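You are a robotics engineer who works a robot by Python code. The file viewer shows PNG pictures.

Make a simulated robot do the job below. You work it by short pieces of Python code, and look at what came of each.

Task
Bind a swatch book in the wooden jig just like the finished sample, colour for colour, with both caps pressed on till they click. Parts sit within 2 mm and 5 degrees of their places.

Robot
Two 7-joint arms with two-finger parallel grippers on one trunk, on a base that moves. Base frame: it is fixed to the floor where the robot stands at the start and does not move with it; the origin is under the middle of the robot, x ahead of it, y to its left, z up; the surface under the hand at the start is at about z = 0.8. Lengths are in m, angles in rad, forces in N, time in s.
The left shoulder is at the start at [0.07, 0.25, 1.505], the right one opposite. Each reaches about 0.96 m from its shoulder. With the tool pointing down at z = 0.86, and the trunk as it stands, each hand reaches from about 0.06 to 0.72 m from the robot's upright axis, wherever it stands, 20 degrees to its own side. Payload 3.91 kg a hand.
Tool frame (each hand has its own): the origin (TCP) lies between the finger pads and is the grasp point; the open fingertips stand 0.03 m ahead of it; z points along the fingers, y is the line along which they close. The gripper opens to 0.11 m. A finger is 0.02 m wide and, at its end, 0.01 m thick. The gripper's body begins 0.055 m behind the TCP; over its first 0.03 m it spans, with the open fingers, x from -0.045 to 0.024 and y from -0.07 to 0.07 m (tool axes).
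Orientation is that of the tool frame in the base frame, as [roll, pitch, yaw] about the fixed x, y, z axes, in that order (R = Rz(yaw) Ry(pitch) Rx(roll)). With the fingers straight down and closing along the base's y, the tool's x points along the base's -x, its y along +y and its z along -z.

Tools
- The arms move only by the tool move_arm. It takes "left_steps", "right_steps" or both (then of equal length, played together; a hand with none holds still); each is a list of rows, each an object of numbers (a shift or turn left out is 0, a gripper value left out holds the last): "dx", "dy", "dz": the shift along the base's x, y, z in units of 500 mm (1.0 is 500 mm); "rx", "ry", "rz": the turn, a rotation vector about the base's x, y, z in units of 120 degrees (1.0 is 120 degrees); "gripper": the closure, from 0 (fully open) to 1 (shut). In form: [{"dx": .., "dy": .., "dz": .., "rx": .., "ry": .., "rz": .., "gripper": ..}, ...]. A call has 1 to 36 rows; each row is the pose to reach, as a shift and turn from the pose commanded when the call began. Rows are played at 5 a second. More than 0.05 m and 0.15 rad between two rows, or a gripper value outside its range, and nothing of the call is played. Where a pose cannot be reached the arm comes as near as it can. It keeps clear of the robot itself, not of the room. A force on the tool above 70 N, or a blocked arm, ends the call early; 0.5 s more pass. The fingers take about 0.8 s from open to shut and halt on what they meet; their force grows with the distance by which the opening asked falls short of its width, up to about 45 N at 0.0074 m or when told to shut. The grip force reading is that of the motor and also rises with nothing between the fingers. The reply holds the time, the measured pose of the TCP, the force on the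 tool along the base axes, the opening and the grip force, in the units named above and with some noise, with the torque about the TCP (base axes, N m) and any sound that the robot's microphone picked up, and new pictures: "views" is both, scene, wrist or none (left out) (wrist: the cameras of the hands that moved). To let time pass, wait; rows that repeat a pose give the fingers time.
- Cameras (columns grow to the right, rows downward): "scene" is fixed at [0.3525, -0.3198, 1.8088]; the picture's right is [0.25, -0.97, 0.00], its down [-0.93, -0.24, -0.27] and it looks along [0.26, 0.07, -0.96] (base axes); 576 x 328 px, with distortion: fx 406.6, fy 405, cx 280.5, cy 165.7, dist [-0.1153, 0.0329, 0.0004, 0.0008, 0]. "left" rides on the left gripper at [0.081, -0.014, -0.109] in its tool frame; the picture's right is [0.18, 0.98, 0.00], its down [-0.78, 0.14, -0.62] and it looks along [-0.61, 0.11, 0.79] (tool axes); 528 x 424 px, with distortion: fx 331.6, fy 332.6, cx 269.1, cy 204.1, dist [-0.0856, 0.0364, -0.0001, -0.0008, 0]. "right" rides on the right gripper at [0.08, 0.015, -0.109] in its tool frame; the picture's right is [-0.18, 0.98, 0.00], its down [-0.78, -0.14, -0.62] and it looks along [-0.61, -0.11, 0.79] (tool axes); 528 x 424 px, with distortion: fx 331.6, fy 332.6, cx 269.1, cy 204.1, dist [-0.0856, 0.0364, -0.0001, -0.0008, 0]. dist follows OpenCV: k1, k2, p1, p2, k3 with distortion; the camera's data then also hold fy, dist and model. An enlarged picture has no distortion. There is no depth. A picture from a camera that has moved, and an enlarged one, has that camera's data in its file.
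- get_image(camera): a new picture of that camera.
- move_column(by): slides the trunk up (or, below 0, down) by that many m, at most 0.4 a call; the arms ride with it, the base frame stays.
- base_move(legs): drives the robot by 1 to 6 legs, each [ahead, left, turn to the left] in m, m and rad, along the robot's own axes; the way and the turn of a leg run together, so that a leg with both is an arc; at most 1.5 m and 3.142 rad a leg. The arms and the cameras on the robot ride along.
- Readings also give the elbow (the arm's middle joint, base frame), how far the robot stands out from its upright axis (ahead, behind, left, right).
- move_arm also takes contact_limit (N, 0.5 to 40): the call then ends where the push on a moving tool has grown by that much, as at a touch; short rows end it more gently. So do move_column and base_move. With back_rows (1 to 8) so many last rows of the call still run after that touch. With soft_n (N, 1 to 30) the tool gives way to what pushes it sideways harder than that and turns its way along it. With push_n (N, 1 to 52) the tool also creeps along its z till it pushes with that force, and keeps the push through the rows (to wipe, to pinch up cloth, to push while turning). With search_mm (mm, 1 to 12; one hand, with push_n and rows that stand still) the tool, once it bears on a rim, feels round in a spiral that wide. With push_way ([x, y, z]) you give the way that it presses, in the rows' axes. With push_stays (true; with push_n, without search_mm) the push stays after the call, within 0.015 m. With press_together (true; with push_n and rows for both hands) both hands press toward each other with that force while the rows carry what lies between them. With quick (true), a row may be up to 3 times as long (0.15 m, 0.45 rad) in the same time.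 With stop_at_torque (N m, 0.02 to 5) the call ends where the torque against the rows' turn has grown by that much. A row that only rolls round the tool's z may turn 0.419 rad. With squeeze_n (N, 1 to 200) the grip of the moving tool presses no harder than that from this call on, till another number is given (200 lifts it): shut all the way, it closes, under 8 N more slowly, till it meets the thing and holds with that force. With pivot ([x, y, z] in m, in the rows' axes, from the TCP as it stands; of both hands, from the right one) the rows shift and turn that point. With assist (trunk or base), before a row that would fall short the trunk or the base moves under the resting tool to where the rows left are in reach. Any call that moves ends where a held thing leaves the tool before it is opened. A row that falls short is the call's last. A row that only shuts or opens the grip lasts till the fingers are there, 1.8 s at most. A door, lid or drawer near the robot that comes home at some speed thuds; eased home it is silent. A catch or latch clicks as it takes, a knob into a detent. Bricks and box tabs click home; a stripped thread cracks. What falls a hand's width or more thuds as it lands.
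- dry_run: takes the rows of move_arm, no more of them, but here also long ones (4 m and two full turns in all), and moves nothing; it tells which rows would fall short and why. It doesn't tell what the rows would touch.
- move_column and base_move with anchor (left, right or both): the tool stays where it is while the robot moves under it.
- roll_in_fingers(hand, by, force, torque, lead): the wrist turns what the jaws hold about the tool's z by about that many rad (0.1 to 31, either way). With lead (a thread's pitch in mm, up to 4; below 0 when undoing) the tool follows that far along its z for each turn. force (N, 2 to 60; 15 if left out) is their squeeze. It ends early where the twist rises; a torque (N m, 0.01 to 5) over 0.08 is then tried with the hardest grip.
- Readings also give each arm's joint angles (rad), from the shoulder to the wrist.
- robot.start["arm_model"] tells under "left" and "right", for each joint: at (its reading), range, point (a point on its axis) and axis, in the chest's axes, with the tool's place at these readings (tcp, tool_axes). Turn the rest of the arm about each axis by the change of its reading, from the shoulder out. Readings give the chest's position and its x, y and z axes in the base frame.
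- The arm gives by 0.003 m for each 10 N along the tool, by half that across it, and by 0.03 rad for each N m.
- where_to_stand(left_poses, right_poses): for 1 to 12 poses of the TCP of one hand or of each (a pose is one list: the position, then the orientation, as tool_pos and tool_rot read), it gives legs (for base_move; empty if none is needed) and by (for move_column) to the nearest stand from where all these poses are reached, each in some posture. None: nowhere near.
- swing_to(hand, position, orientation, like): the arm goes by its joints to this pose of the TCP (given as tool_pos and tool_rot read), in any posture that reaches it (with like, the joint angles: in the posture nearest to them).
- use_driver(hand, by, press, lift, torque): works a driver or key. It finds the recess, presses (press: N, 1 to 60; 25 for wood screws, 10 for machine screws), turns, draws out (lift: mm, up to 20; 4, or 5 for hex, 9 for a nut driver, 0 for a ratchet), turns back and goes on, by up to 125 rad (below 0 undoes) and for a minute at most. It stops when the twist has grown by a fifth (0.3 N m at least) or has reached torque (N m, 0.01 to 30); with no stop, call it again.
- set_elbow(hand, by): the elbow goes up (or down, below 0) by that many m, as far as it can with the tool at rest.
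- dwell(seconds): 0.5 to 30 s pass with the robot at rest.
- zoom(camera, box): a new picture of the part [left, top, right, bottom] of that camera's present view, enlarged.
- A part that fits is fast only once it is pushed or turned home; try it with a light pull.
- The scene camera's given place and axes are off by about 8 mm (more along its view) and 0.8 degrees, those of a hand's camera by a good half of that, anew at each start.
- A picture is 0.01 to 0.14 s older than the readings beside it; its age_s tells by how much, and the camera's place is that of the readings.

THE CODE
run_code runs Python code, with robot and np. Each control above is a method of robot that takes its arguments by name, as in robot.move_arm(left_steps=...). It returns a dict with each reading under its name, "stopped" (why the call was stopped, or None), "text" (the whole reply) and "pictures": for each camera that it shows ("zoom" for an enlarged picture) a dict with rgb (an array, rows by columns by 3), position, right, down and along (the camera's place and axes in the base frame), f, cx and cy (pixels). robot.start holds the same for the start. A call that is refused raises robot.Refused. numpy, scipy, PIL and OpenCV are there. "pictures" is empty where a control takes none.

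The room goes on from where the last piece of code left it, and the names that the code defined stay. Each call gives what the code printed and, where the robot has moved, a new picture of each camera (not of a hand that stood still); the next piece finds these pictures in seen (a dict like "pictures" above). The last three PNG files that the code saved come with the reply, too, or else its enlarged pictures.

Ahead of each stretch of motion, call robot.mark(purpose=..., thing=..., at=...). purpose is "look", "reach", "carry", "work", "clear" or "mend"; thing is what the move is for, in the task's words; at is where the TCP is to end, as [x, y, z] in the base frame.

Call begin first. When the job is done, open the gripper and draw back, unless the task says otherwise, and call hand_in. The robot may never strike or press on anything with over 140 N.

Request:
begin()

```text
The code runs in /workdir/runs/start0.
time: 0.0
left_tool_pos: [0.6538, 0.0333, 1.131]
left_tool_rot: [3.14, -0.002, -3.141]
left_contact_force: [-0.4, 0.0, -0.6]
left_ft_torque: [0.01, 0.03, -0.02]
left_width: 0.1099
left_finger_force: 0.1
left_joint angles: [1.262, 0.267, -1.562, 1.269, 1.304, -1.414, 1.025]
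left_elbow: [0.4409, 0.3382, 1.3856]
right_tool_pos: [0.4743, -0.5059, 1.066]
right_tool_rot: [3.14, -0.002, -3.141]
right_contact_force: [0.0, 0.1, 0.0]
right_ft_torque: [0.0, 0.03, -0.01]
right_width: 0.1099
right_finger_force: 0.0
right_joint angles: [0.068, 0.937, -0.18, 1.716, 0.932, -1.578, 0.225]
right_elbow: [0.1033, -0.5715, 1.2654]
trunk travel left (down, up): [-0.94, 0.0]
robot x, y, heading: [-0.0007, 0.0, 0.001]
stands out: [0.707, 0.29, 0.406, 0.653]
chest position: [0.0057, -0.0018, 1.5045]
chest axes: [[1.0, 0.0, -0.0036], [0.0, 1.0, 0.0015], [0.0036, -0.0015, 1.0]]
at 0 s; pictures: scene, right, left
```

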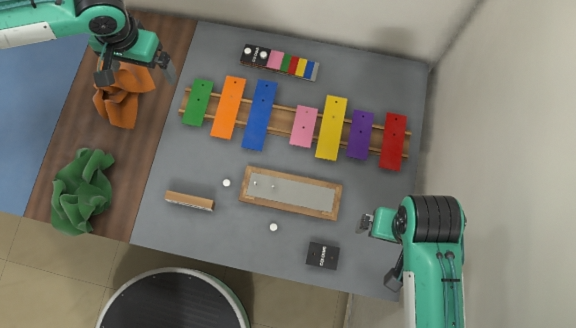

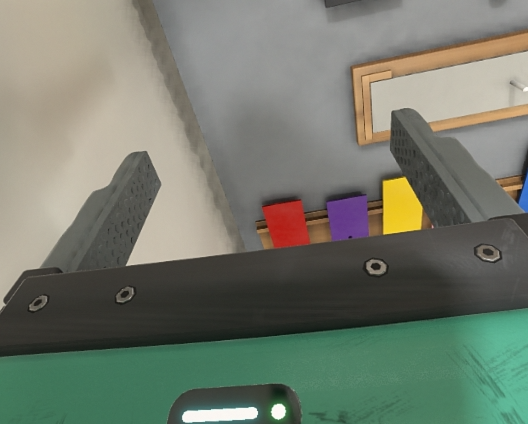

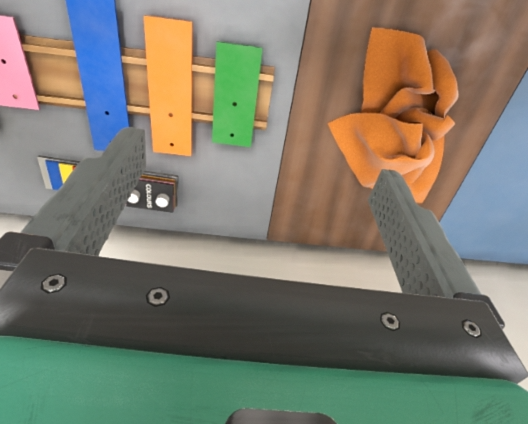

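```python
from PIL import Image
import cv2
print(robot.start.keys())
for k,v in robot.start['pictures'].items():
    print(k,{a:(b if a!='rgb' else b.shape) for a,b in v.items()})
Z={}
def zoom(cam,box,name):
    r=robot.zoom(camera=cam,box=box); p=r['pictures']['zoom']; Z[name]=p
    Image.fromarray(p['rgb']).save(name+'.png'); return p
p=zoom('scene',[230,30,330,95],'sample')
print({a:(b if a!='rgb' else b.shape) for a,b in p.items()})
p=zoom('scene',[215,150,355,240],'jig')
p=zoom('scene',[165,60,425,190],'rack')
```

```text
dict_keys(['stopped', 'text', 'time', 'left_tool_pos', 'left_tool_rot', 'left_contact_force', 'left_ft_torque', 'left_width', 'left_finger_force', 'left_joint angles', 'left_elbow', 'right_tool_pos', 'right_tool_rot', 'right_contact_force', 'right_ft_torque', 'right_width', 'right_finger_force', 'right_joint angles', 'right_elbow', 'trunk travel left (down, up)', 'robot x, y, heading', 'stands out', 'chest position', 'chest axes', 'pictures', 'arm_model'])
scene {'position': array([ 0.3525, -0.3198,  1.8088]), 'right': array([ 0.2534, -0.9674,  0.    ]), 'down': array([-0.9319, -0.2441, -0.2682]), 'along': array([ 0.2594,  0.068 , -0.9634]), 'f': 406.6, 'cx': 280.5, 'cy': 165.7, 'fy': 405.0, 'dist': array([-0.1153,  0.0329,  0.0004,  0.0008,  0.    ]), 'model': 'radial', 'age_s': 0.09, 'rgb': (328, 576, 3)}
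right {'position': array([ 0.3945, -0.4911,  1.1752]), 'right': array([1.784e-01, 9.840e-01, 2.000e-04]), 'down': array([ 0.7773, -0.141 ,  0.6131]), 'along': array([ 0.6033, -0.1092, -0.79  ]), 'f': 331.6, 'cx': 269.1, 'cy': 204.1, 'fy': 332.6, 'dist': array([-0.0856,  0.0364, -0.0001, -0.0008,  0.    ]), 'model': 'radial', 'age_s': 0.117, 'rgb': (424, 528, 3)}
left {'position': array([0.574 , 0.0187, 1.2391]), 'right': array([-0.1792,  0.9838,  0.0016]), 'down': array([0.7763, 0.1405, 0.6144]), 'along': array([ 0.6043,  0.1114, -0.7889]), 'f': 331.6, 'cx': 269.1, 'cy': 204.1, 'fy': 332.6, 'dist': array([-0.0856,  0.0364, -0.0001, -0.0008,  0.    ]), 'model': 'radial', 'age_s': 0.097, 'rgb': (424, 528, 3)}
{'position': array([ 0.3525, -0.3198,  1.8088]), 'right': array([ 0.2534, -0.9674,  0.    ]), 'down': array([-0.9319, -0.2441, -0.2682]), 'along': array([ 0.2594,  0.068 , -0.9634]), 'f': 1978.2, 'cx': 290.7, 'cy': 672.9, 'age_s': 0.09, 'rgb': (326, 576, 3)}
at 0 s; pictures: sample.png, jig.png, rack.png
```

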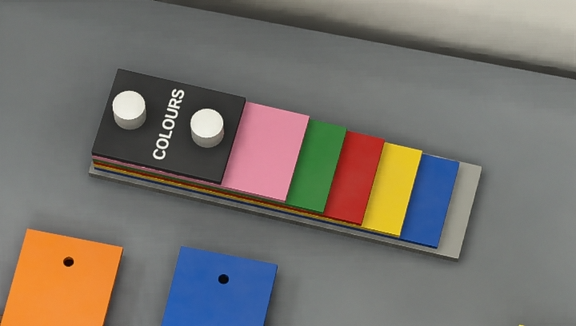

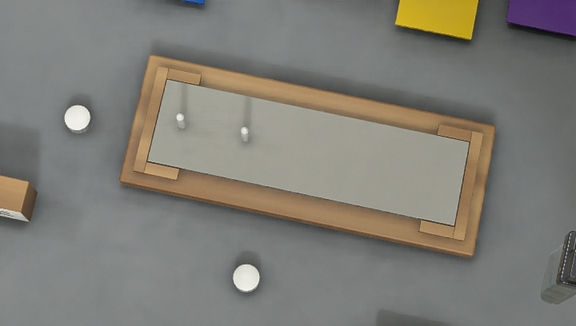

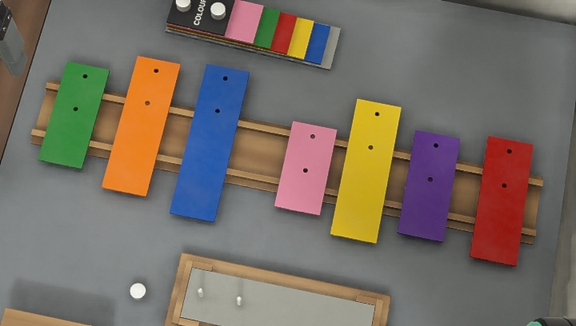

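```python
p=zoom('scene',[155,170,245,225],'sign')
p=zoom('scene',[280,228,370,282],'cover')
p=zoom('left',[25,140,195,230],'lsample')
```

```text
at 0 s; pictures: sign.png, cover.png, lsample.png
```

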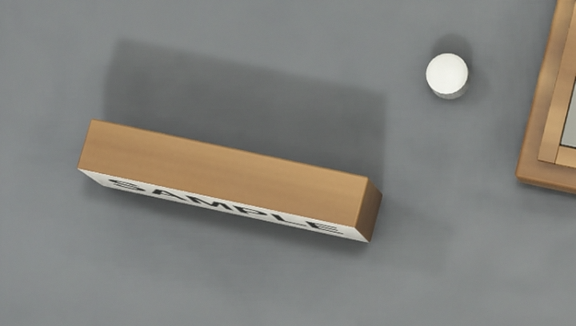

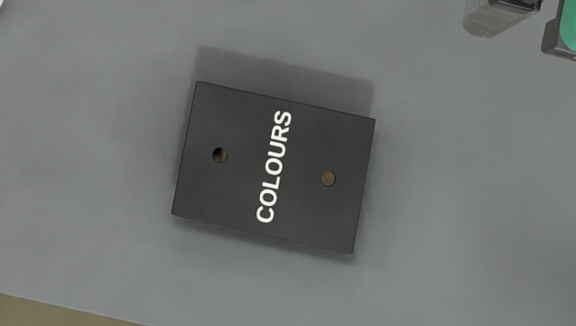

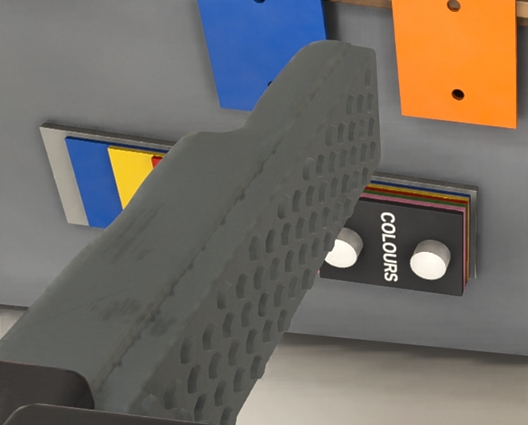

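```python
def big(name,s=2):
    im=Image.open(name+'.png'); im.resize((im.width*s,im.height*s),Image.BICUBIC).save(name+'.png')
p=zoom('left',[135,165,190,215],'ls2'); big('ls2')
p=zoom('scene',[236,50,290,80],'s2'); big('s2')
p=zoom('scene',[272,55,326,85],'s3'); big('s3')
```

```text
at 0 s; pictures: ls2.png, s2.png, s3.png
```

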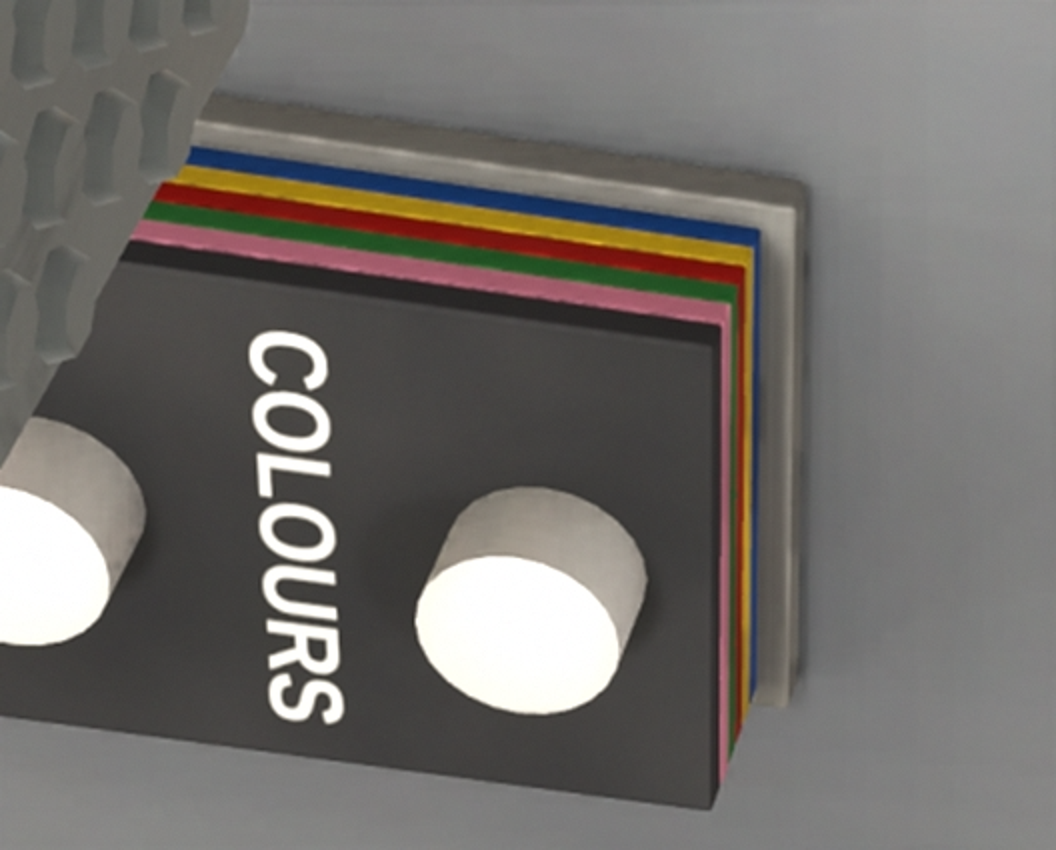

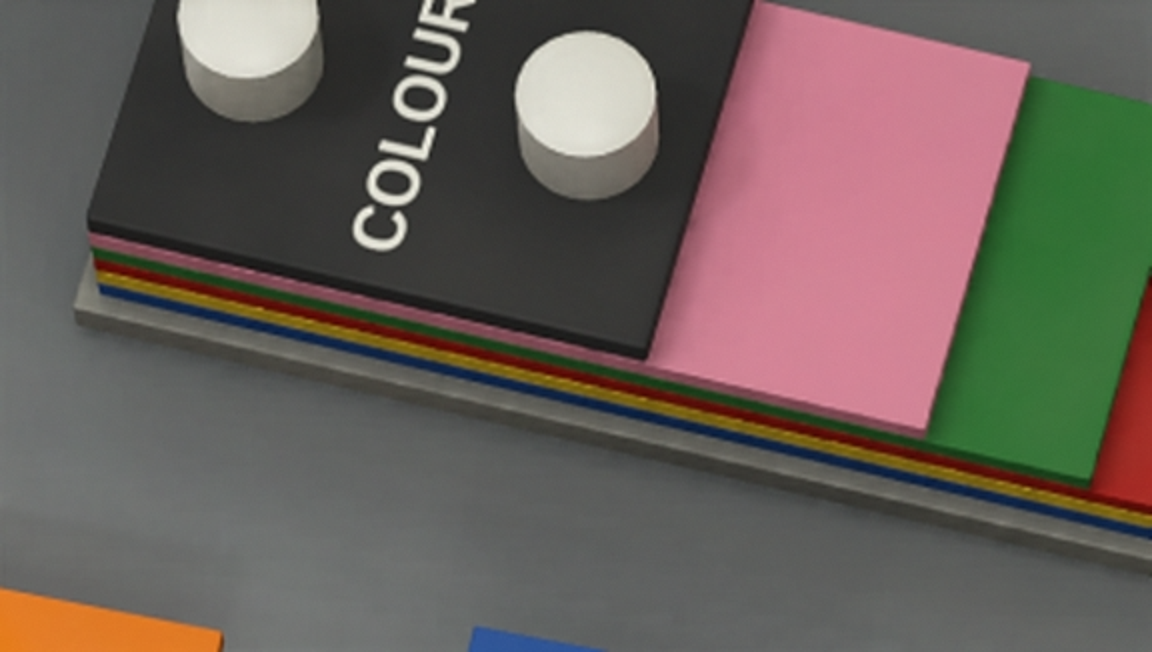

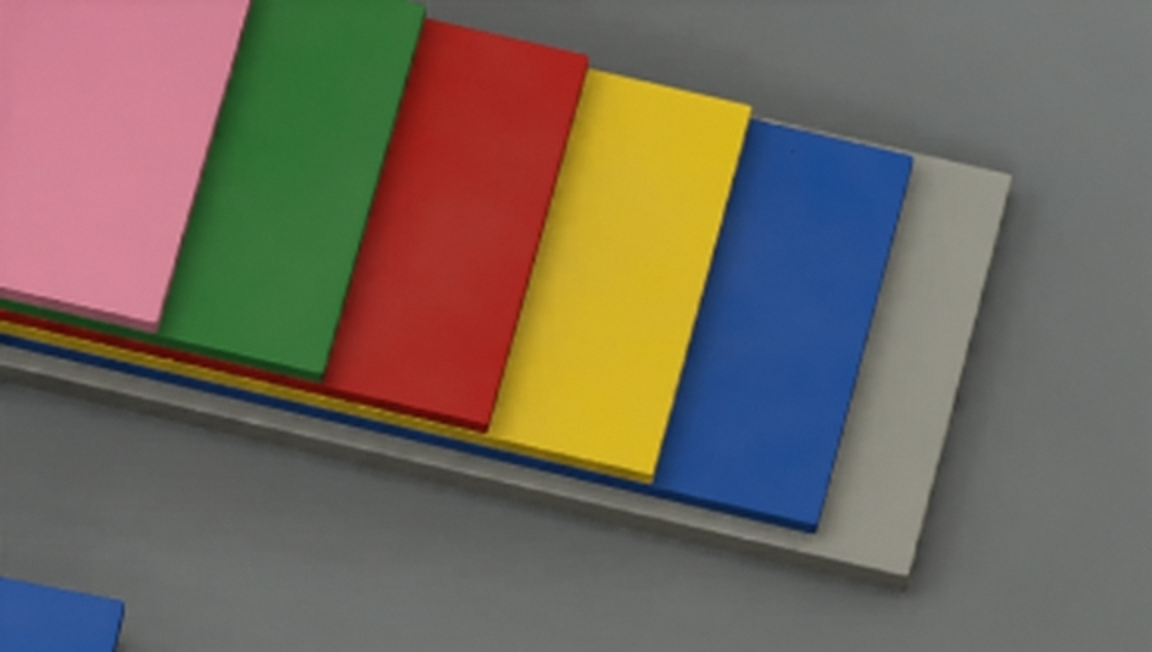

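```python
p=zoom('scene',[235,163,295,203],'posts'); big('posts')
p=zoom('right',[340,10,528,160],'rjig'); big('rjig')
p=zoom('left',[0,0,290,190],'lrack'); big('lrack')
```

```text
at 0 s; pictures: posts.png, rjig.png, lrack.png
```

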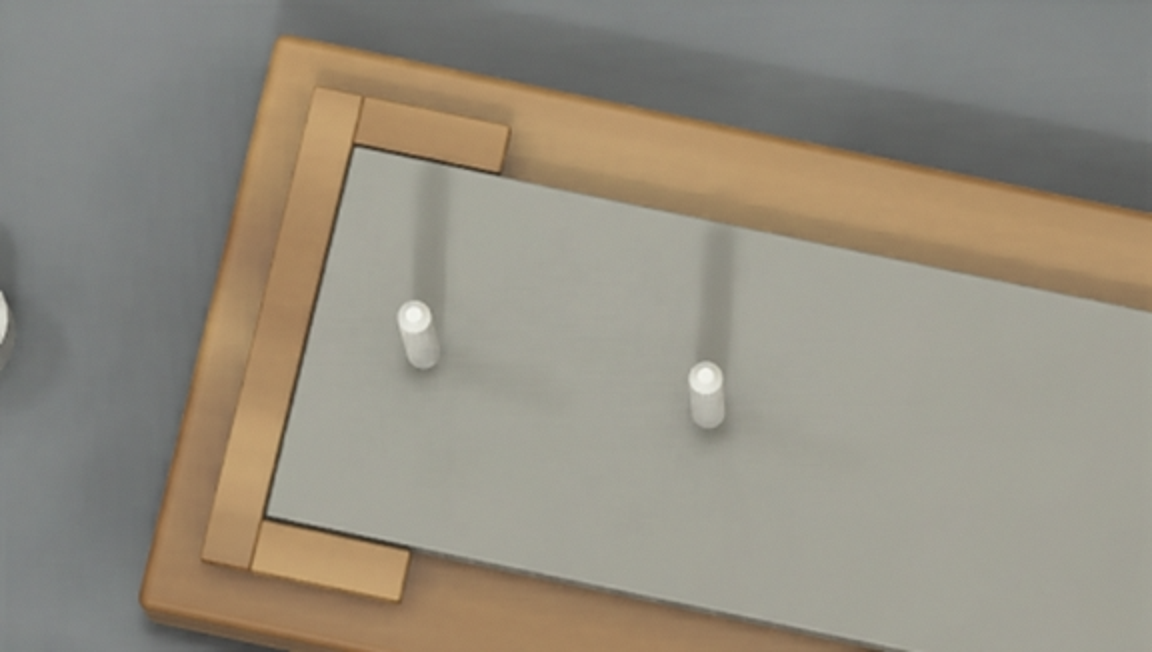

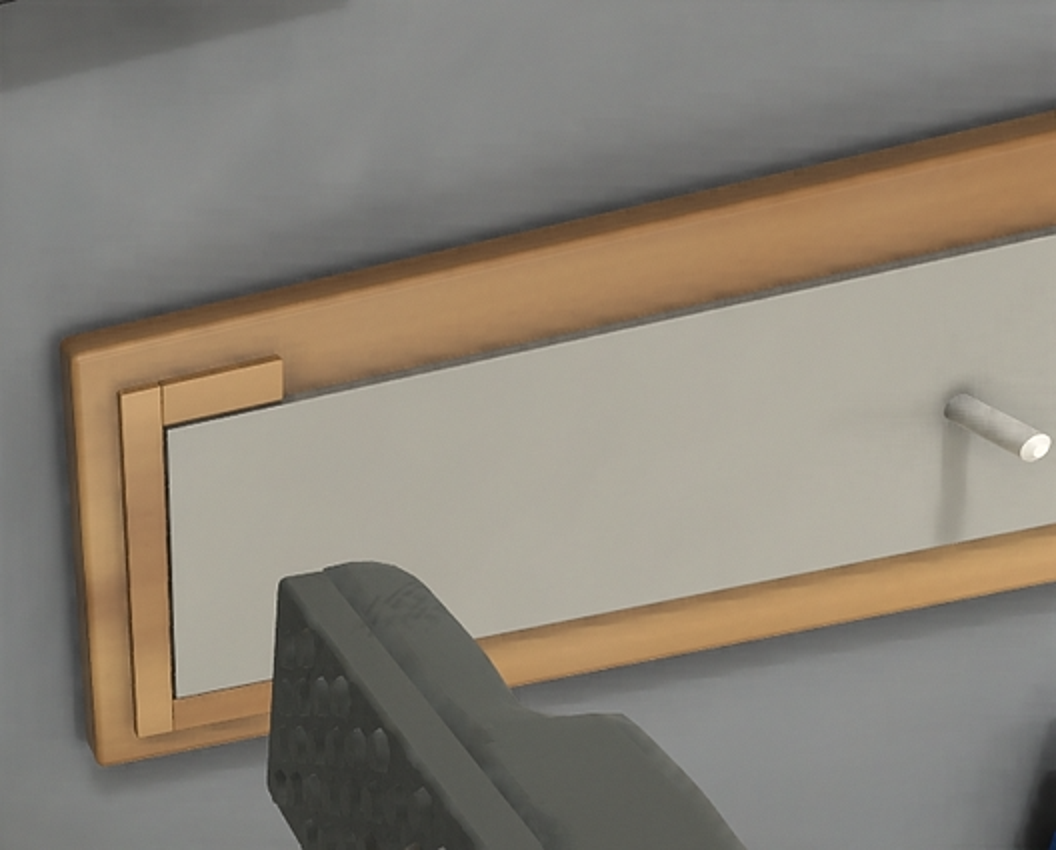

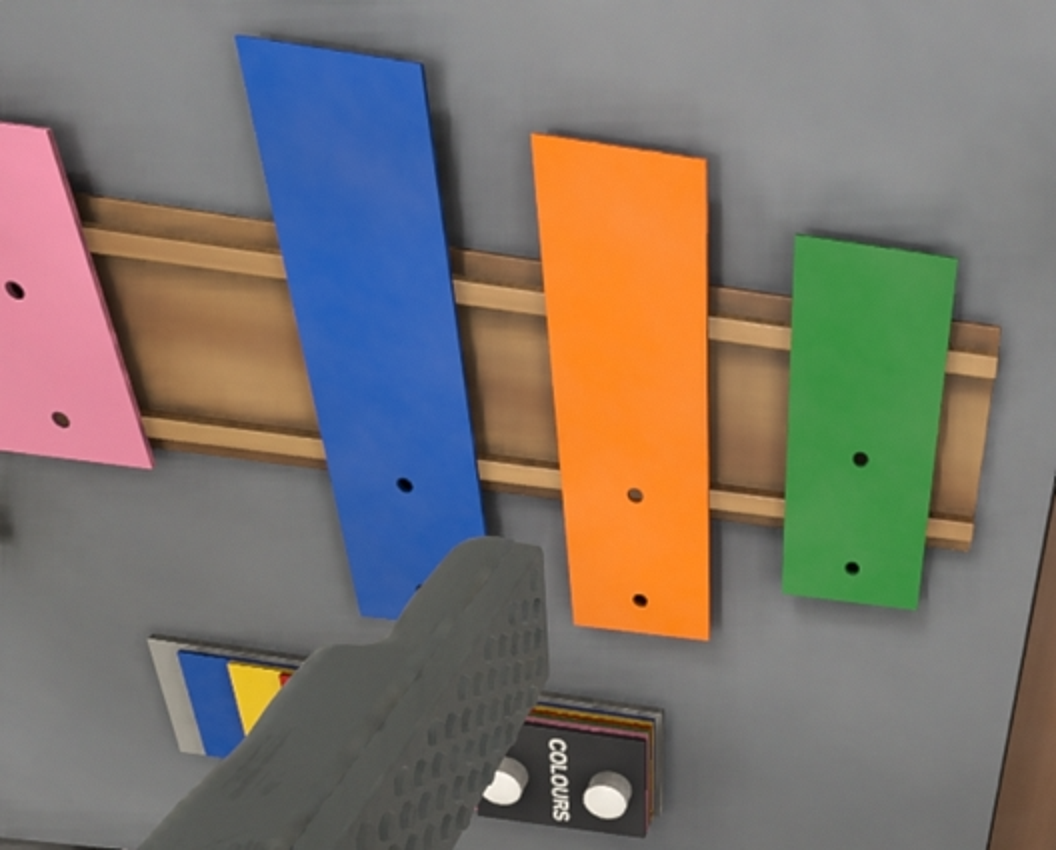

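```python
from scipy.spatial.transform import Rotation as Rot
np.set_printoptions(precision=4,suppress=True,linewidth=150)
def ray(p,u,v):
    d=p['right']*(u-p['cx'])/p['f']+p['down']*(v-p['cy'])/p.get('fy',p['f'])+p['along']
    return np.array(p['position']),d/np.linalg.norm(d)
def onz(p,u,v,z):
    o,d=ray(p,u,v); return o+d*(z-o[2])/d[2]
def tri(rs):
    A=np.zeros((3,3));b=np.zeros(3)
    for o,d in rs:
        M=np.eye(3)-np.outer(d,d);A+=M;b+=M@o
    x=np.linalg.solve(A,b)
    return x,[round(float(np.linalg.norm(np.cross(x-o,d))),4) for o,d in rs]
def B(n,u,v,s=2): return ray(Z[n],(u+.5)/s-.5,(v+.5)/s-.5)
print('post2 tip',tri([B('posts',705,376),B('rjig',1039,449)]))
print('post2 base',tri([B('posts',708,412),B('rjig',958,408)]))
print('board corner near right',tri([B('jig',455,225,1),B('rjig',167,430)]))
print('board corner far right',tri([B('jig',470,142,1),B('rjig',177,697)]))
print('green h1',tri([B('rack',85,76,1),B('lrack',852,568)]))
print('green h2',tri([B('rack',75.5,109,1),B('lrack',860,459)]))
print('blue h2',tri([B('rack',217,111,1),B('lrack',404,485)]))
print('pink h2',tri([B('rack',305,170.5,1),B('lrack',14,290)]))
print('pink h1',tri([B('rack',312.5,136.5,1),B('lrack',60,420)]))
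for n in Z: print(n,Z[n]['f'],Z[n]['cx'],Z[n]['cy'],Z[n].get('fy'))
p=zoom('scene',[175,70,285,155],'rackL'); big('rackL')
p=zoom('scene',[285,90,415,175],'rackR'); big('rackR')
p=zoom('right',[245,160,435,260],'rrack'); big('rrack')
```

```text
post2 tip (array([ 0.5547, -0.2451,  0.8389]), [0.0043, 0.0043])
post2 base (array([ 0.5548, -0.2451,  0.8133]), [0.0043, 0.0043])
board corner near right (array([ 0.5352, -0.4008,  0.7993]), [0.0042, 0.0042])
board corner far right (array([ 0.5967, -0.398 ,  0.7998]), [0.0031, 0.0031])
green h1 (array([0.7796, 0.0062, 0.8325]), [0.0007, 0.0007])
green h2 (array([0.7356, 0.0042, 0.8326]), [0.0001, 0.0001])
blue h2 (array([ 0.7772, -0.1607,  0.8295]), [0.0005, 0.0005])
pink h2 (array([ 0.7306, -0.2815,  0.8279]), [0.0004, 0.0004])
pink h1 (array([ 0.7749, -0.2798,  0.8276]), [0.0005, 0.0005])
sample 1978.2 290.7 672.9 None
jig 1458.7 271.6 56.7 None
rack 883.0 255.3 254.1 None
sign 2369.0 762.3 -25.4 None
cover 2380.2 23.9 -366.9 None
lsample 977.3 747.2 270.7 None
ls2 2789.5 1169.9 332.2 None
s2 4284.4 474.9 1237.4 None
s3 4295.8 90.6 1186.5 None
posts 3295.7 413.8 22.1 None
rjig 867.6 -186.7 536.8 None
lrack 575.6 490.4 404.0 None
at 0 s; pictures: rackL.png, rackR.png, rrack.png
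```

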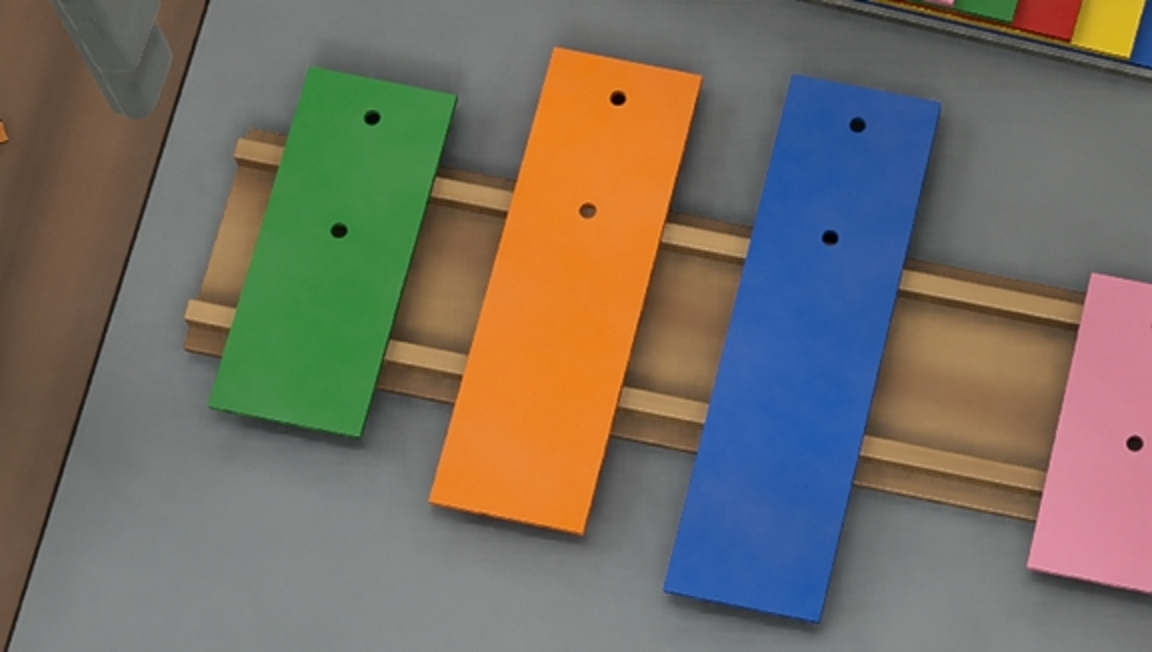

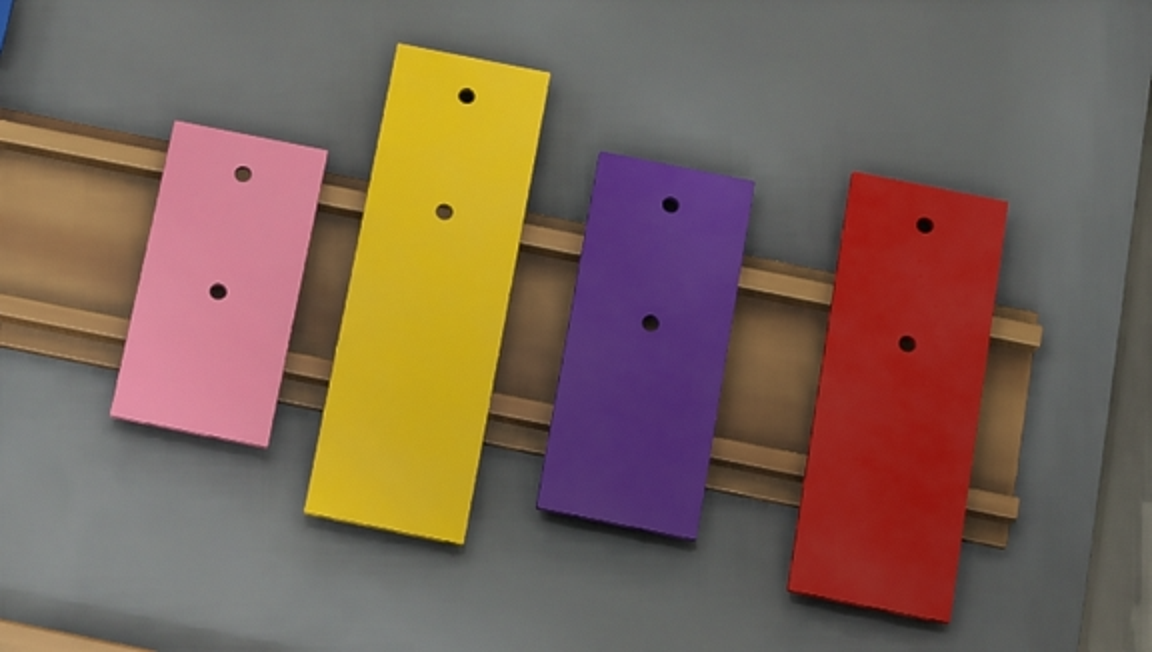

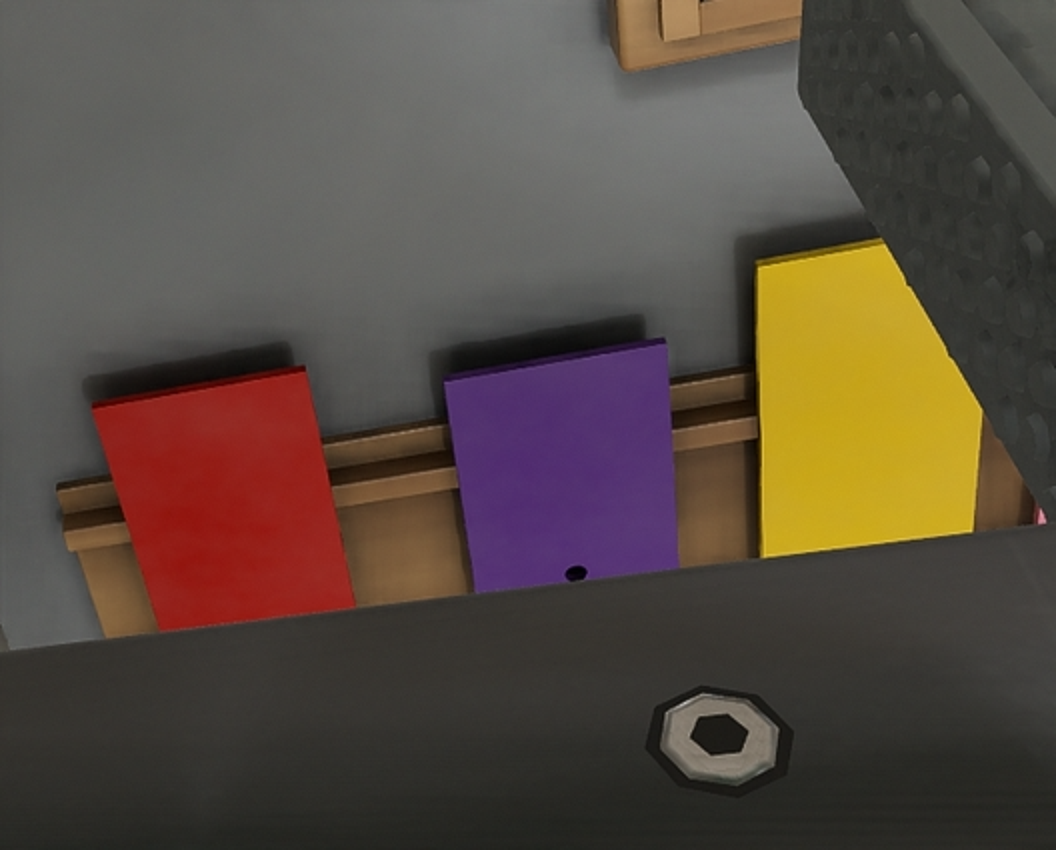

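```python
def P(n,u,v,z,s=2): return onz(Z[n],(u+.5)/s-.5,(v+.5)/s-.5,z)
L={'green':('rackL',[(310,66),(457,95),(360,434),(208,405)],[(372,118),(339,230)]),
'orange':('rackL',[(555,47),(702,75),(583,532),(429,501)],[(618,98),(588,211)]),
'blue':('rackL',[(793,74),(940,102),(819,620),(664,589)],[(857,125),(830,238)]),
'pink':('rackR',[(175,121),(328,150),(267,444),(110,413)],[(243,174),(218,292)]),
'yellow':('rackR',[(398,43),(550,73),(463,541),(304,511)],[(466,96),(444,212)]),
'purple':('rackR',[(600,152),(754,182),(696,538),(537,507)],[(670,205),(650,323)]),
'red':('rackR',[(852,172),(1007,202),(949,621),(788,589)],[(925,225),(907,344)])}
for k,(n,c,h) in L.items():
    c=np.array([P(n,*q,.828) for q in c]);h=np.array([P(n,*q,.828) for q in h])
    ax=(c[0]+c[1]-c[2]-c[3])/2
    print(k,'ctr',c.mean(0),'len %.4f w %.4f'%(np.linalg.norm(ax),np.linalg.norm(c[0]-c[1]+c[3]-c[2])/2),'yaw %.2f'%np.degrees(np.arctan2(ax[1],ax[0])),h[0],h[1],np.linalg.norm(h[0]-h[1]), np.linalg.norm(h[0]-(c[0]+c[1])/2))
print('posts',P('posts',414,314,.84),P('posts',705,376,.84),P('posts',423,352,.815),P('posts',708,412,.815))
print('board',[P('jig',*q,.815,1) for q in [(167,80),(470,142),(455,225),(147,161)]])
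print('jig',[P('jig',*q,.812,1) for q in [(150,56),(495,126),(474,255),(121,181)]])
print('caps',P('jig',77,117,.815,1),P('jig',246,277,.815,1))
print('cover',[P('cover',*q,.825,1) for q in [(197,82),(376,119),(353,252),(172,214),(220,155),(328,178)]])
print('sign',[P('sign',*q,.85,1) for q in [(92,121),(367,177),(355,227),(78,168)]])
print('rails',[P('rackL',*q,.825) for q in [(240,141),(236,159),(189,300),(185,319)]],[P('rackR',*q,.825) for q in [(1042,326),(1040,346),(1019,498),(1017,518)]])
print(robot.start['arm_model'])
```

```text
green ctr [0.7313 0.0055 0.828 ] len 0.1312 w 0.0538 yaw 2.53 [0.7819 0.0079 0.828 ] [0.7379 0.006  0.828 ] 0.04397588261001903 0.014971357766942863
orange ctr [ 0.7388 -0.0773  0.828 ] len 0.1750 w 0.0538 yaw 2.60 [ 0.8113 -0.0739  0.828 ] [ 0.7669 -0.0761  0.828 ] 0.04448597089590191 0.014828954738794687
blue ctr [ 0.7394 -0.1625  0.828 ] len 0.1962 w 0.0534 yaw 2.76 [ 0.8226 -0.1584  0.828 ] [ 0.7784 -0.1606  0.828 ] 0.04423316655772569 0.014742467777132584
pink ctr [ 0.7355 -0.2814  0.828 ] len 0.1094 w 0.0540 yaw 2.44 [ 0.7754 -0.2796  0.828 ] [ 0.731  -0.2817  0.828 ] 0.04444386291968428 0.014740739934879602
yellow ctr [ 0.7512 -0.3512  0.828 ] len 0.1744 w 0.0539 yaw 2.54 [ 0.8235 -0.3478  0.828 ] [ 0.7792 -0.3499  0.828 ] 0.04432510902792705 0.014793237011205372
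purple ctr [ 0.7505 -0.4272  0.828 ] len 0.1311 w 0.0538 yaw 2.65 [ 0.8015 -0.4247  0.828 ] [ 0.7574 -0.4267  0.828 ] 0.04417325959847749 0.01447604558192199
red ctr [ 0.7544 -0.5134  0.828 ] len 0.1528 w 0.0538 yaw 2.65 [ 0.8165 -0.511   0.828 ] [ 0.7721 -0.5128  0.828 ] 0.04442864981214767 0.014312833349694132
posts [ 0.5567 -0.2017  0.84  ] [ 0.5586 -0.2466  0.84  ] [ 0.5566 -0.2016  0.815 ] [ 0.5586 -0.2466  0.815 ]
board [array([ 0.585 , -0.1827,  0.815 ]), array([ 0.5955, -0.3988,  0.815 ]), array([ 0.5361, -0.4015,  0.815 ]), array([ 0.5256, -0.1851,  0.815 ])]
jig [array([ 0.5995, -0.1659,  0.812 ]), array([ 0.6118, -0.4135,  0.812 ]), array([ 0.5199, -0.4189,  0.812 ]), array([ 0.508 , -0.1712,  0.812 ])]
caps [ 0.5433 -0.1291  0.815 ] [ 0.4656 -0.2722  0.815 ]
cover [array([ 0.4515, -0.3668,  0.825 ]), array([ 0.4555, -0.4405,  0.825 ]), array([ 0.4021, -0.4429,  0.825 ]), array([ 0.3981, -0.3693,  0.825 ]), array([ 0.4256, -0.3826,  0.825 ]), array([ 0.4278, -0.4268,  0.825 ])]
sign [array([ 0.4798, -0.0002,  0.85  ]), array([ 0.4862, -0.117 ,  0.85  ]), array([ 0.4651, -0.1184,  0.85  ]), array([ 0.4597, -0.0011,  0.85  ])]
rails [array([0.7629, 0.0512, 0.825 ]), array([0.7559, 0.0504, 0.825 ]), array([0.7007, 0.0493, 0.825 ]), array([0.6935, 0.0484, 0.825 ])] [array([ 0.7915, -0.5568,  0.825 ]), array([ 0.7841, -0.5574,  0.825 ]), array([ 0.7287, -0.5597,  0.825 ]), array([ 0.7216, -0.5603,  0.825 ])]
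{'left': {'at': [1.26152, 0.26634, -1.56172, 1.2692, 1.30324, -1.41319, 1.02381], 'range': [[-1.15192, 2.96706], [-0.40143, 2.56563], [-2.56563, 2.56563], [0.03491, 2.51327], [-2.86234, 2.86234], [-2.00713, 2.00713], [-3.00197, 3.00197]], 'point': [[0.0646, 0.1766, 0.0003], [0.0646, 0.2522, 0.0002], [0.175, 0.2838, -0.0347], [0.4376, 0.338, -0.1175], [0.5147, 0.2489, -0.1407], [0.6444, 0.0368, -0.179], [0.6448, 0.0367, -0.234]], 'axis': [[0.0, -1.0, 0.0015], [0.301, 0.0014, 0.9536], [-0.92, -0.2627, 0.2908], [-0.2987, -0.0102, -0.9543], [-0.5155, 0.8433, 0.1523], [-0.8536, -0.521, -0.0044], [-0.0062, 0.0017, 1.0]], 'slides': [False, False, False, False, False, False, False], 'tcp': [0.6456, 0.0364, -0.369], 'tool_axes': [[-1.0, -0.0011, -0.0062], [-0.001, 1.0, -0.0017], [0.0062, -0.0017, -1.0]]}, 'right': {'at': [0.06859, 0.93742, -0.18047, 1.71601, 0.93218, -1.5783, 0.22445], 'range': [[-1.15192, 2.96706], [-0.40143, 2.56563], [-2.56563, 2.56563], [0.03491, 2.51327], [-2.86234, 2.86234], [-2.00713, 2.00713], [-3.00197, 3.00197]], 'point': [[0.0646, -0.1722, 0.0008], [0.0645, -0.2478, 0.0009], [0.0697, -0.3446, -0.0698], [0.1015, -0.5684, -0.2362], [0.2206, -0.5578, -0.2466], [0.4659, -0.502, -0.2434], [0.4662, -0.5021, -0.2984]], 'axis': [[0.0, -1.0, 0.0015], [-0.9974, -0.0001, -0.0722], [0.0427, -0.8069, -0.5892], [0.1219, -0.5811, 0.8046], [0.975, 0.2218, 0.0126], [0.2218, -0.9751, 0.003], [0.0055, -0.0019, -1.0]], 'slides': [False, False, False, False, False, False, False], 'tcp': [0.467, -0.5023, -0.4334], 'tool_axes': [[-1.0, 0.0007, -0.0055], [0.0007, 1.0, -0.0019], [0.0055, -0.0019, -1.0]]}}
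at 0 s; pictures: none, as the robot has not moved
```

```python
def rayd(p,u,v):
    if 'dist' in p and p['dist'] is not None:
        K=np.array([[p['f'],0,p['cx']],[0,p['fy'],p['cy']],[0,0,1]])
        x,y=cv2.undistortPoints(np.array([[[u,v]]],float),K,np.array(p['dist']))[0,0]
    else: x,y=(u-p['cx'])/p['f'],(v-p['cy'])/p['f']
    d=p['right']*x+p['down']*y+p['along']; return np.array(p['position']),d/np.linalg.norm(d)
ray=rayd
S0=robot.start['pictures']['scene']
print('wall floor',onz(S0,345,315,0),'table edge',onz(S0,130,243,.8),onz(S0,385,297,.8),'table back',onz(S0,198,19,.8),onz(S0,429,64,.8))
yp=np.radians(-177.4); yq=np.radians(-87.4)
poses=[[0.745,0.006,0.845,np.pi,0,yp],[0.755,-0.162,0.845,np.pi,0,yp],[0.768,-0.513,0.845,np.pi,0,yp],[0.768,-0.513,0.92,np.pi,0,yp],[0.56,-0.27,0.84,np.pi,0,yq],[0.427,-0.405,0.84,np.pi,0,yq],[0.465,-0.272,0.83,np.pi,0,yq],[0.543,-0.129,0.83,np.pi,0,yq]]
r=robot.where_to_stand(right_poses=poses);print(r['text'])
r=robot.dry_run(right_steps=[{'dx':0.2/.5,'dy':0.33/.5,'dz':0.1/.5}]);print(r)
p=zoom('scene',[0,0,576,328],'all'); big('all')
```

```text
wall floor [ 0.2685 -0.6253  0.    ] table edge [0.3348 0.0637 0.8   ] [ 0.3697 -0.5748  0.8   ] table back [0.9963 0.099  0.8   ] [ 1.0216 -0.5796  0.8   ]
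legs: [[0.225, -0.075, 0.0]]
by: -0.2
{'stopped': None, 'text': 'every row is in reach', 'every row is in reach': '', 'pictures': {}}
at 0 s; pictures: scene, all.png
```

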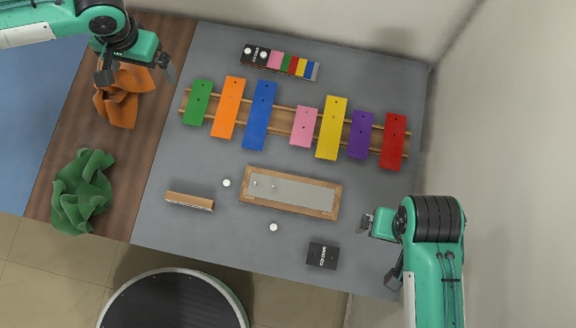

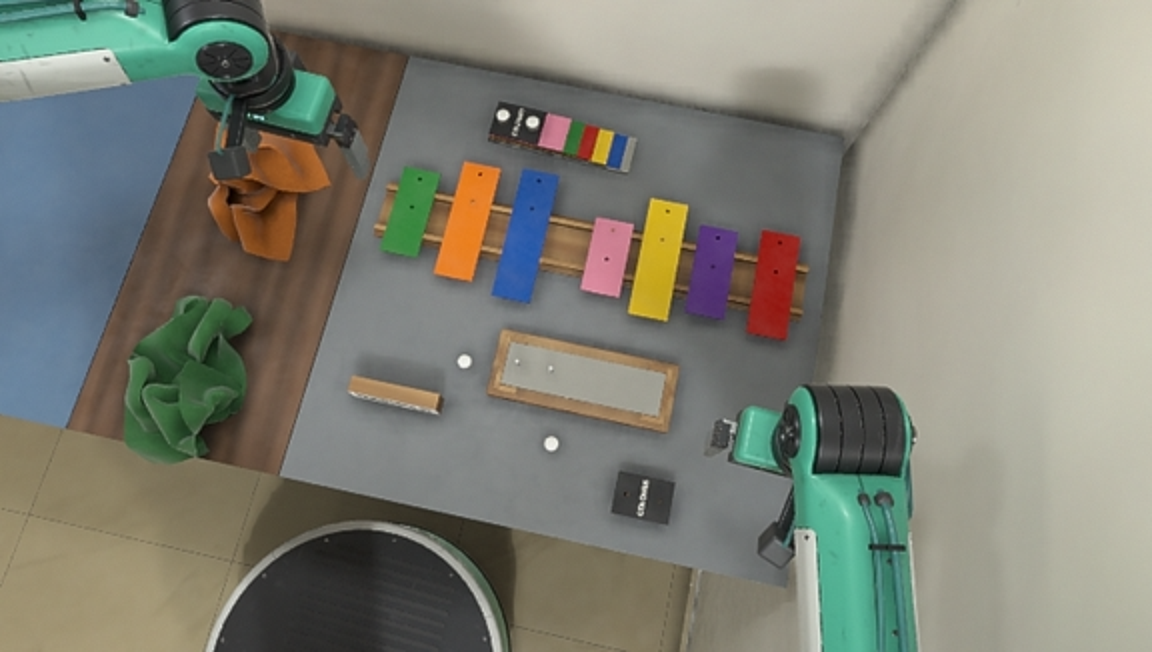

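```python
p=zoom('scene',[320,270,420,328],'wallfoot'); big('wallfoot')
p=zoom('scene',[390,0,520,100],'corner'); big('corner')
p=zoom('right',[100,0,330,260],'rwall'); big('rwall')
```

```text
at 0 s; pictures: wallfoot.png, corner.png, rwall.png
```

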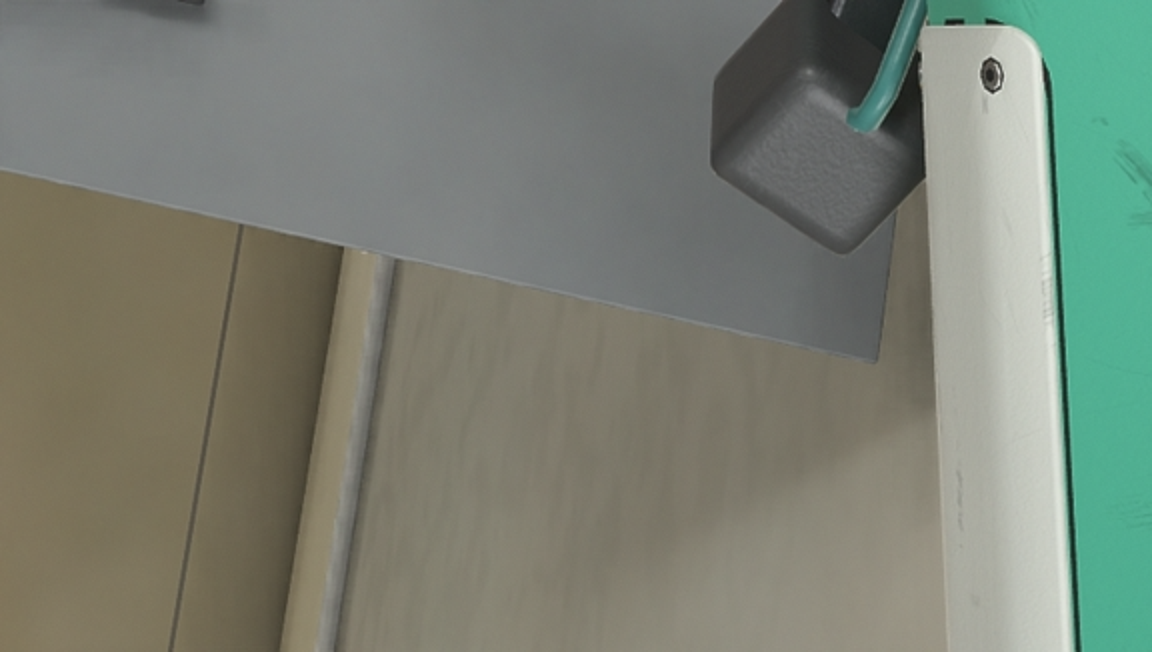

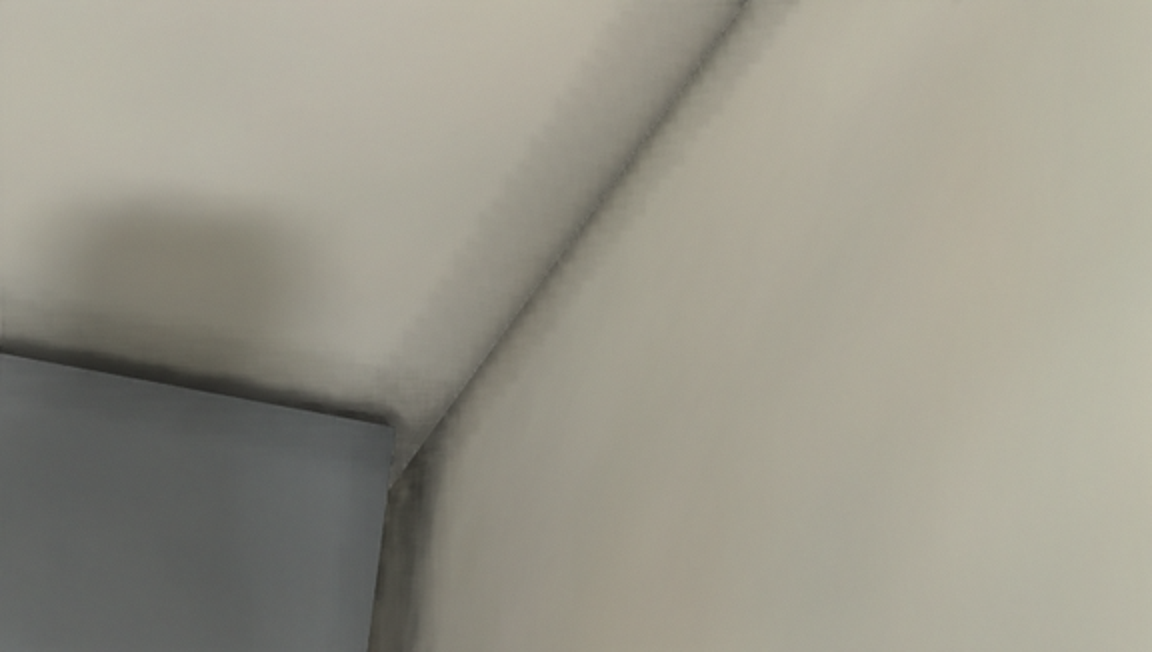

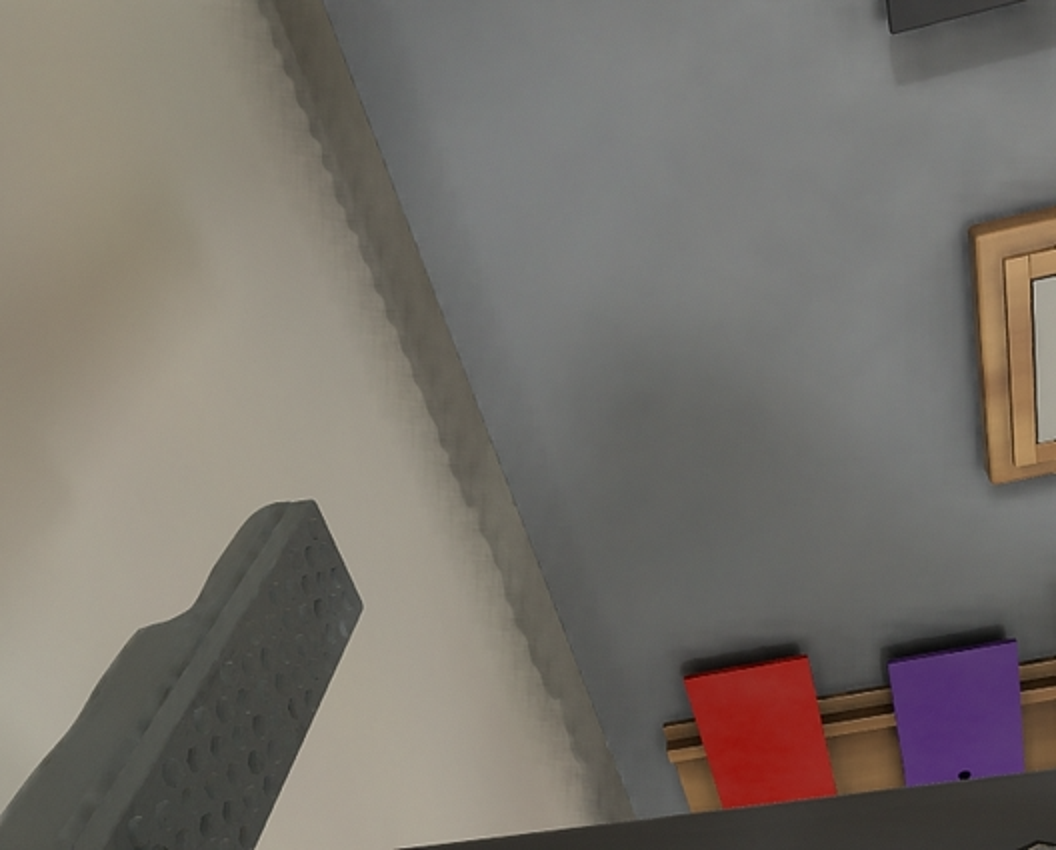

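```python
print('skirt floor',P('wallfoot',343,247,0),P('wallfoot',281,650,0),'skirt top',P('wallfoot',393,260,0.08),P('wallfoot',335,650,0.08))
print('table corner',P('wallfoot',877,362,.8),P('corner',394,427,.8))
for z in (.6,.7,.8,.9,1,1.1): print(z,P('corner',745,5,z),P('corner',440,420,z))
for z in (.2,.25,.3,.35): print(z,P('all',358,520,z),P('all',210,650,z),P('all',509,650,z))
for nm,ps in [('right all',dict(right_poses=poses)),('left all',dict(left_poses=poses)),('right no green',dict(right_poses=poses[1:])),('right no green/blue',dict(right_poses=poses[2:])),('red',dict(right_poses=poses[2:3])),('green',dict(right_poses=poses[0:1])),('split',dict(right_poses=[poses[i] for i in (2,4,5,6)],left_poses=[poses[i] for i in (0,1,4,7)]))]:
    try: print(nm,robot.where_to_stand(**ps)['text'].replace('\n',' '))
    except Exception as e: print(nm,e)
```

```text
skirt floor [ 0.364  -0.6214  0.    ] [ 0.2088 -0.6295  0.    ] skirt top [ 0.3637 -0.6278  0.08  ] [ 0.2204 -0.6355  0.08  ]
table corner [ 0.3652 -0.6092  0.8   ] [ 1.022  -0.5787  0.8   ]
0.6 [ 1.4822 -0.786   0.6   ] [ 1.1655 -0.6541  0.6   ]
0.7 [ 1.3888 -0.7475  0.7   ] [ 1.0983 -0.6264  0.7   ]
0.8 [ 1.2953 -0.7089  0.8   ] [ 1.031  -0.5988  0.8   ]
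0.9 [ 1.2018 -0.6703  0.9   ] [ 0.9638 -0.5711  0.9   ]
1 [ 1.1084 -0.6318  1.    ] [ 0.8965 -0.5435  1.    ]
1.1 [ 1.0149 -0.5932  1.1   ] [ 0.8292 -0.5158  1.1   ]
0.2 [0.2808 0.1061 0.2   ] [-0.032   0.3096  0.2   ] [ 0.1188 -0.2663  0.2   ]
0.25 [0.283  0.0929 0.25  ] [-0.0201  0.2901  0.25  ] [ 0.1261 -0.2679  0.25  ]
0.3 [0.2852 0.0796 0.3   ] [-0.0081  0.2705  0.3   ] [ 0.1334 -0.2696  0.3   ]
0.35 [0.2875 0.0664 0.35  ] [0.0038 0.2509 0.35  ] [ 0.1406 -0.2713  0.35  ]
right all legs: [[0.225, -0.075, 0.0]] by: -0.2
left all legs: [[0.375, -0.3, 0.0]] by: -0.2
right no green legs: [[0.15, -0.075, 0.0]] by: -0.3
right no green/blue legs: [[0.15, -0.075, 0.0]] by: -0.3
red legs: [[0.15, -0.075, 0.0]] by: -0.3
green legs: [[0.15, 0.075, 0.0]] by: -0.2
split legs: [[0.225, -0.15, 0.0]] by: -0.2
at 0 s; pictures: scene
```

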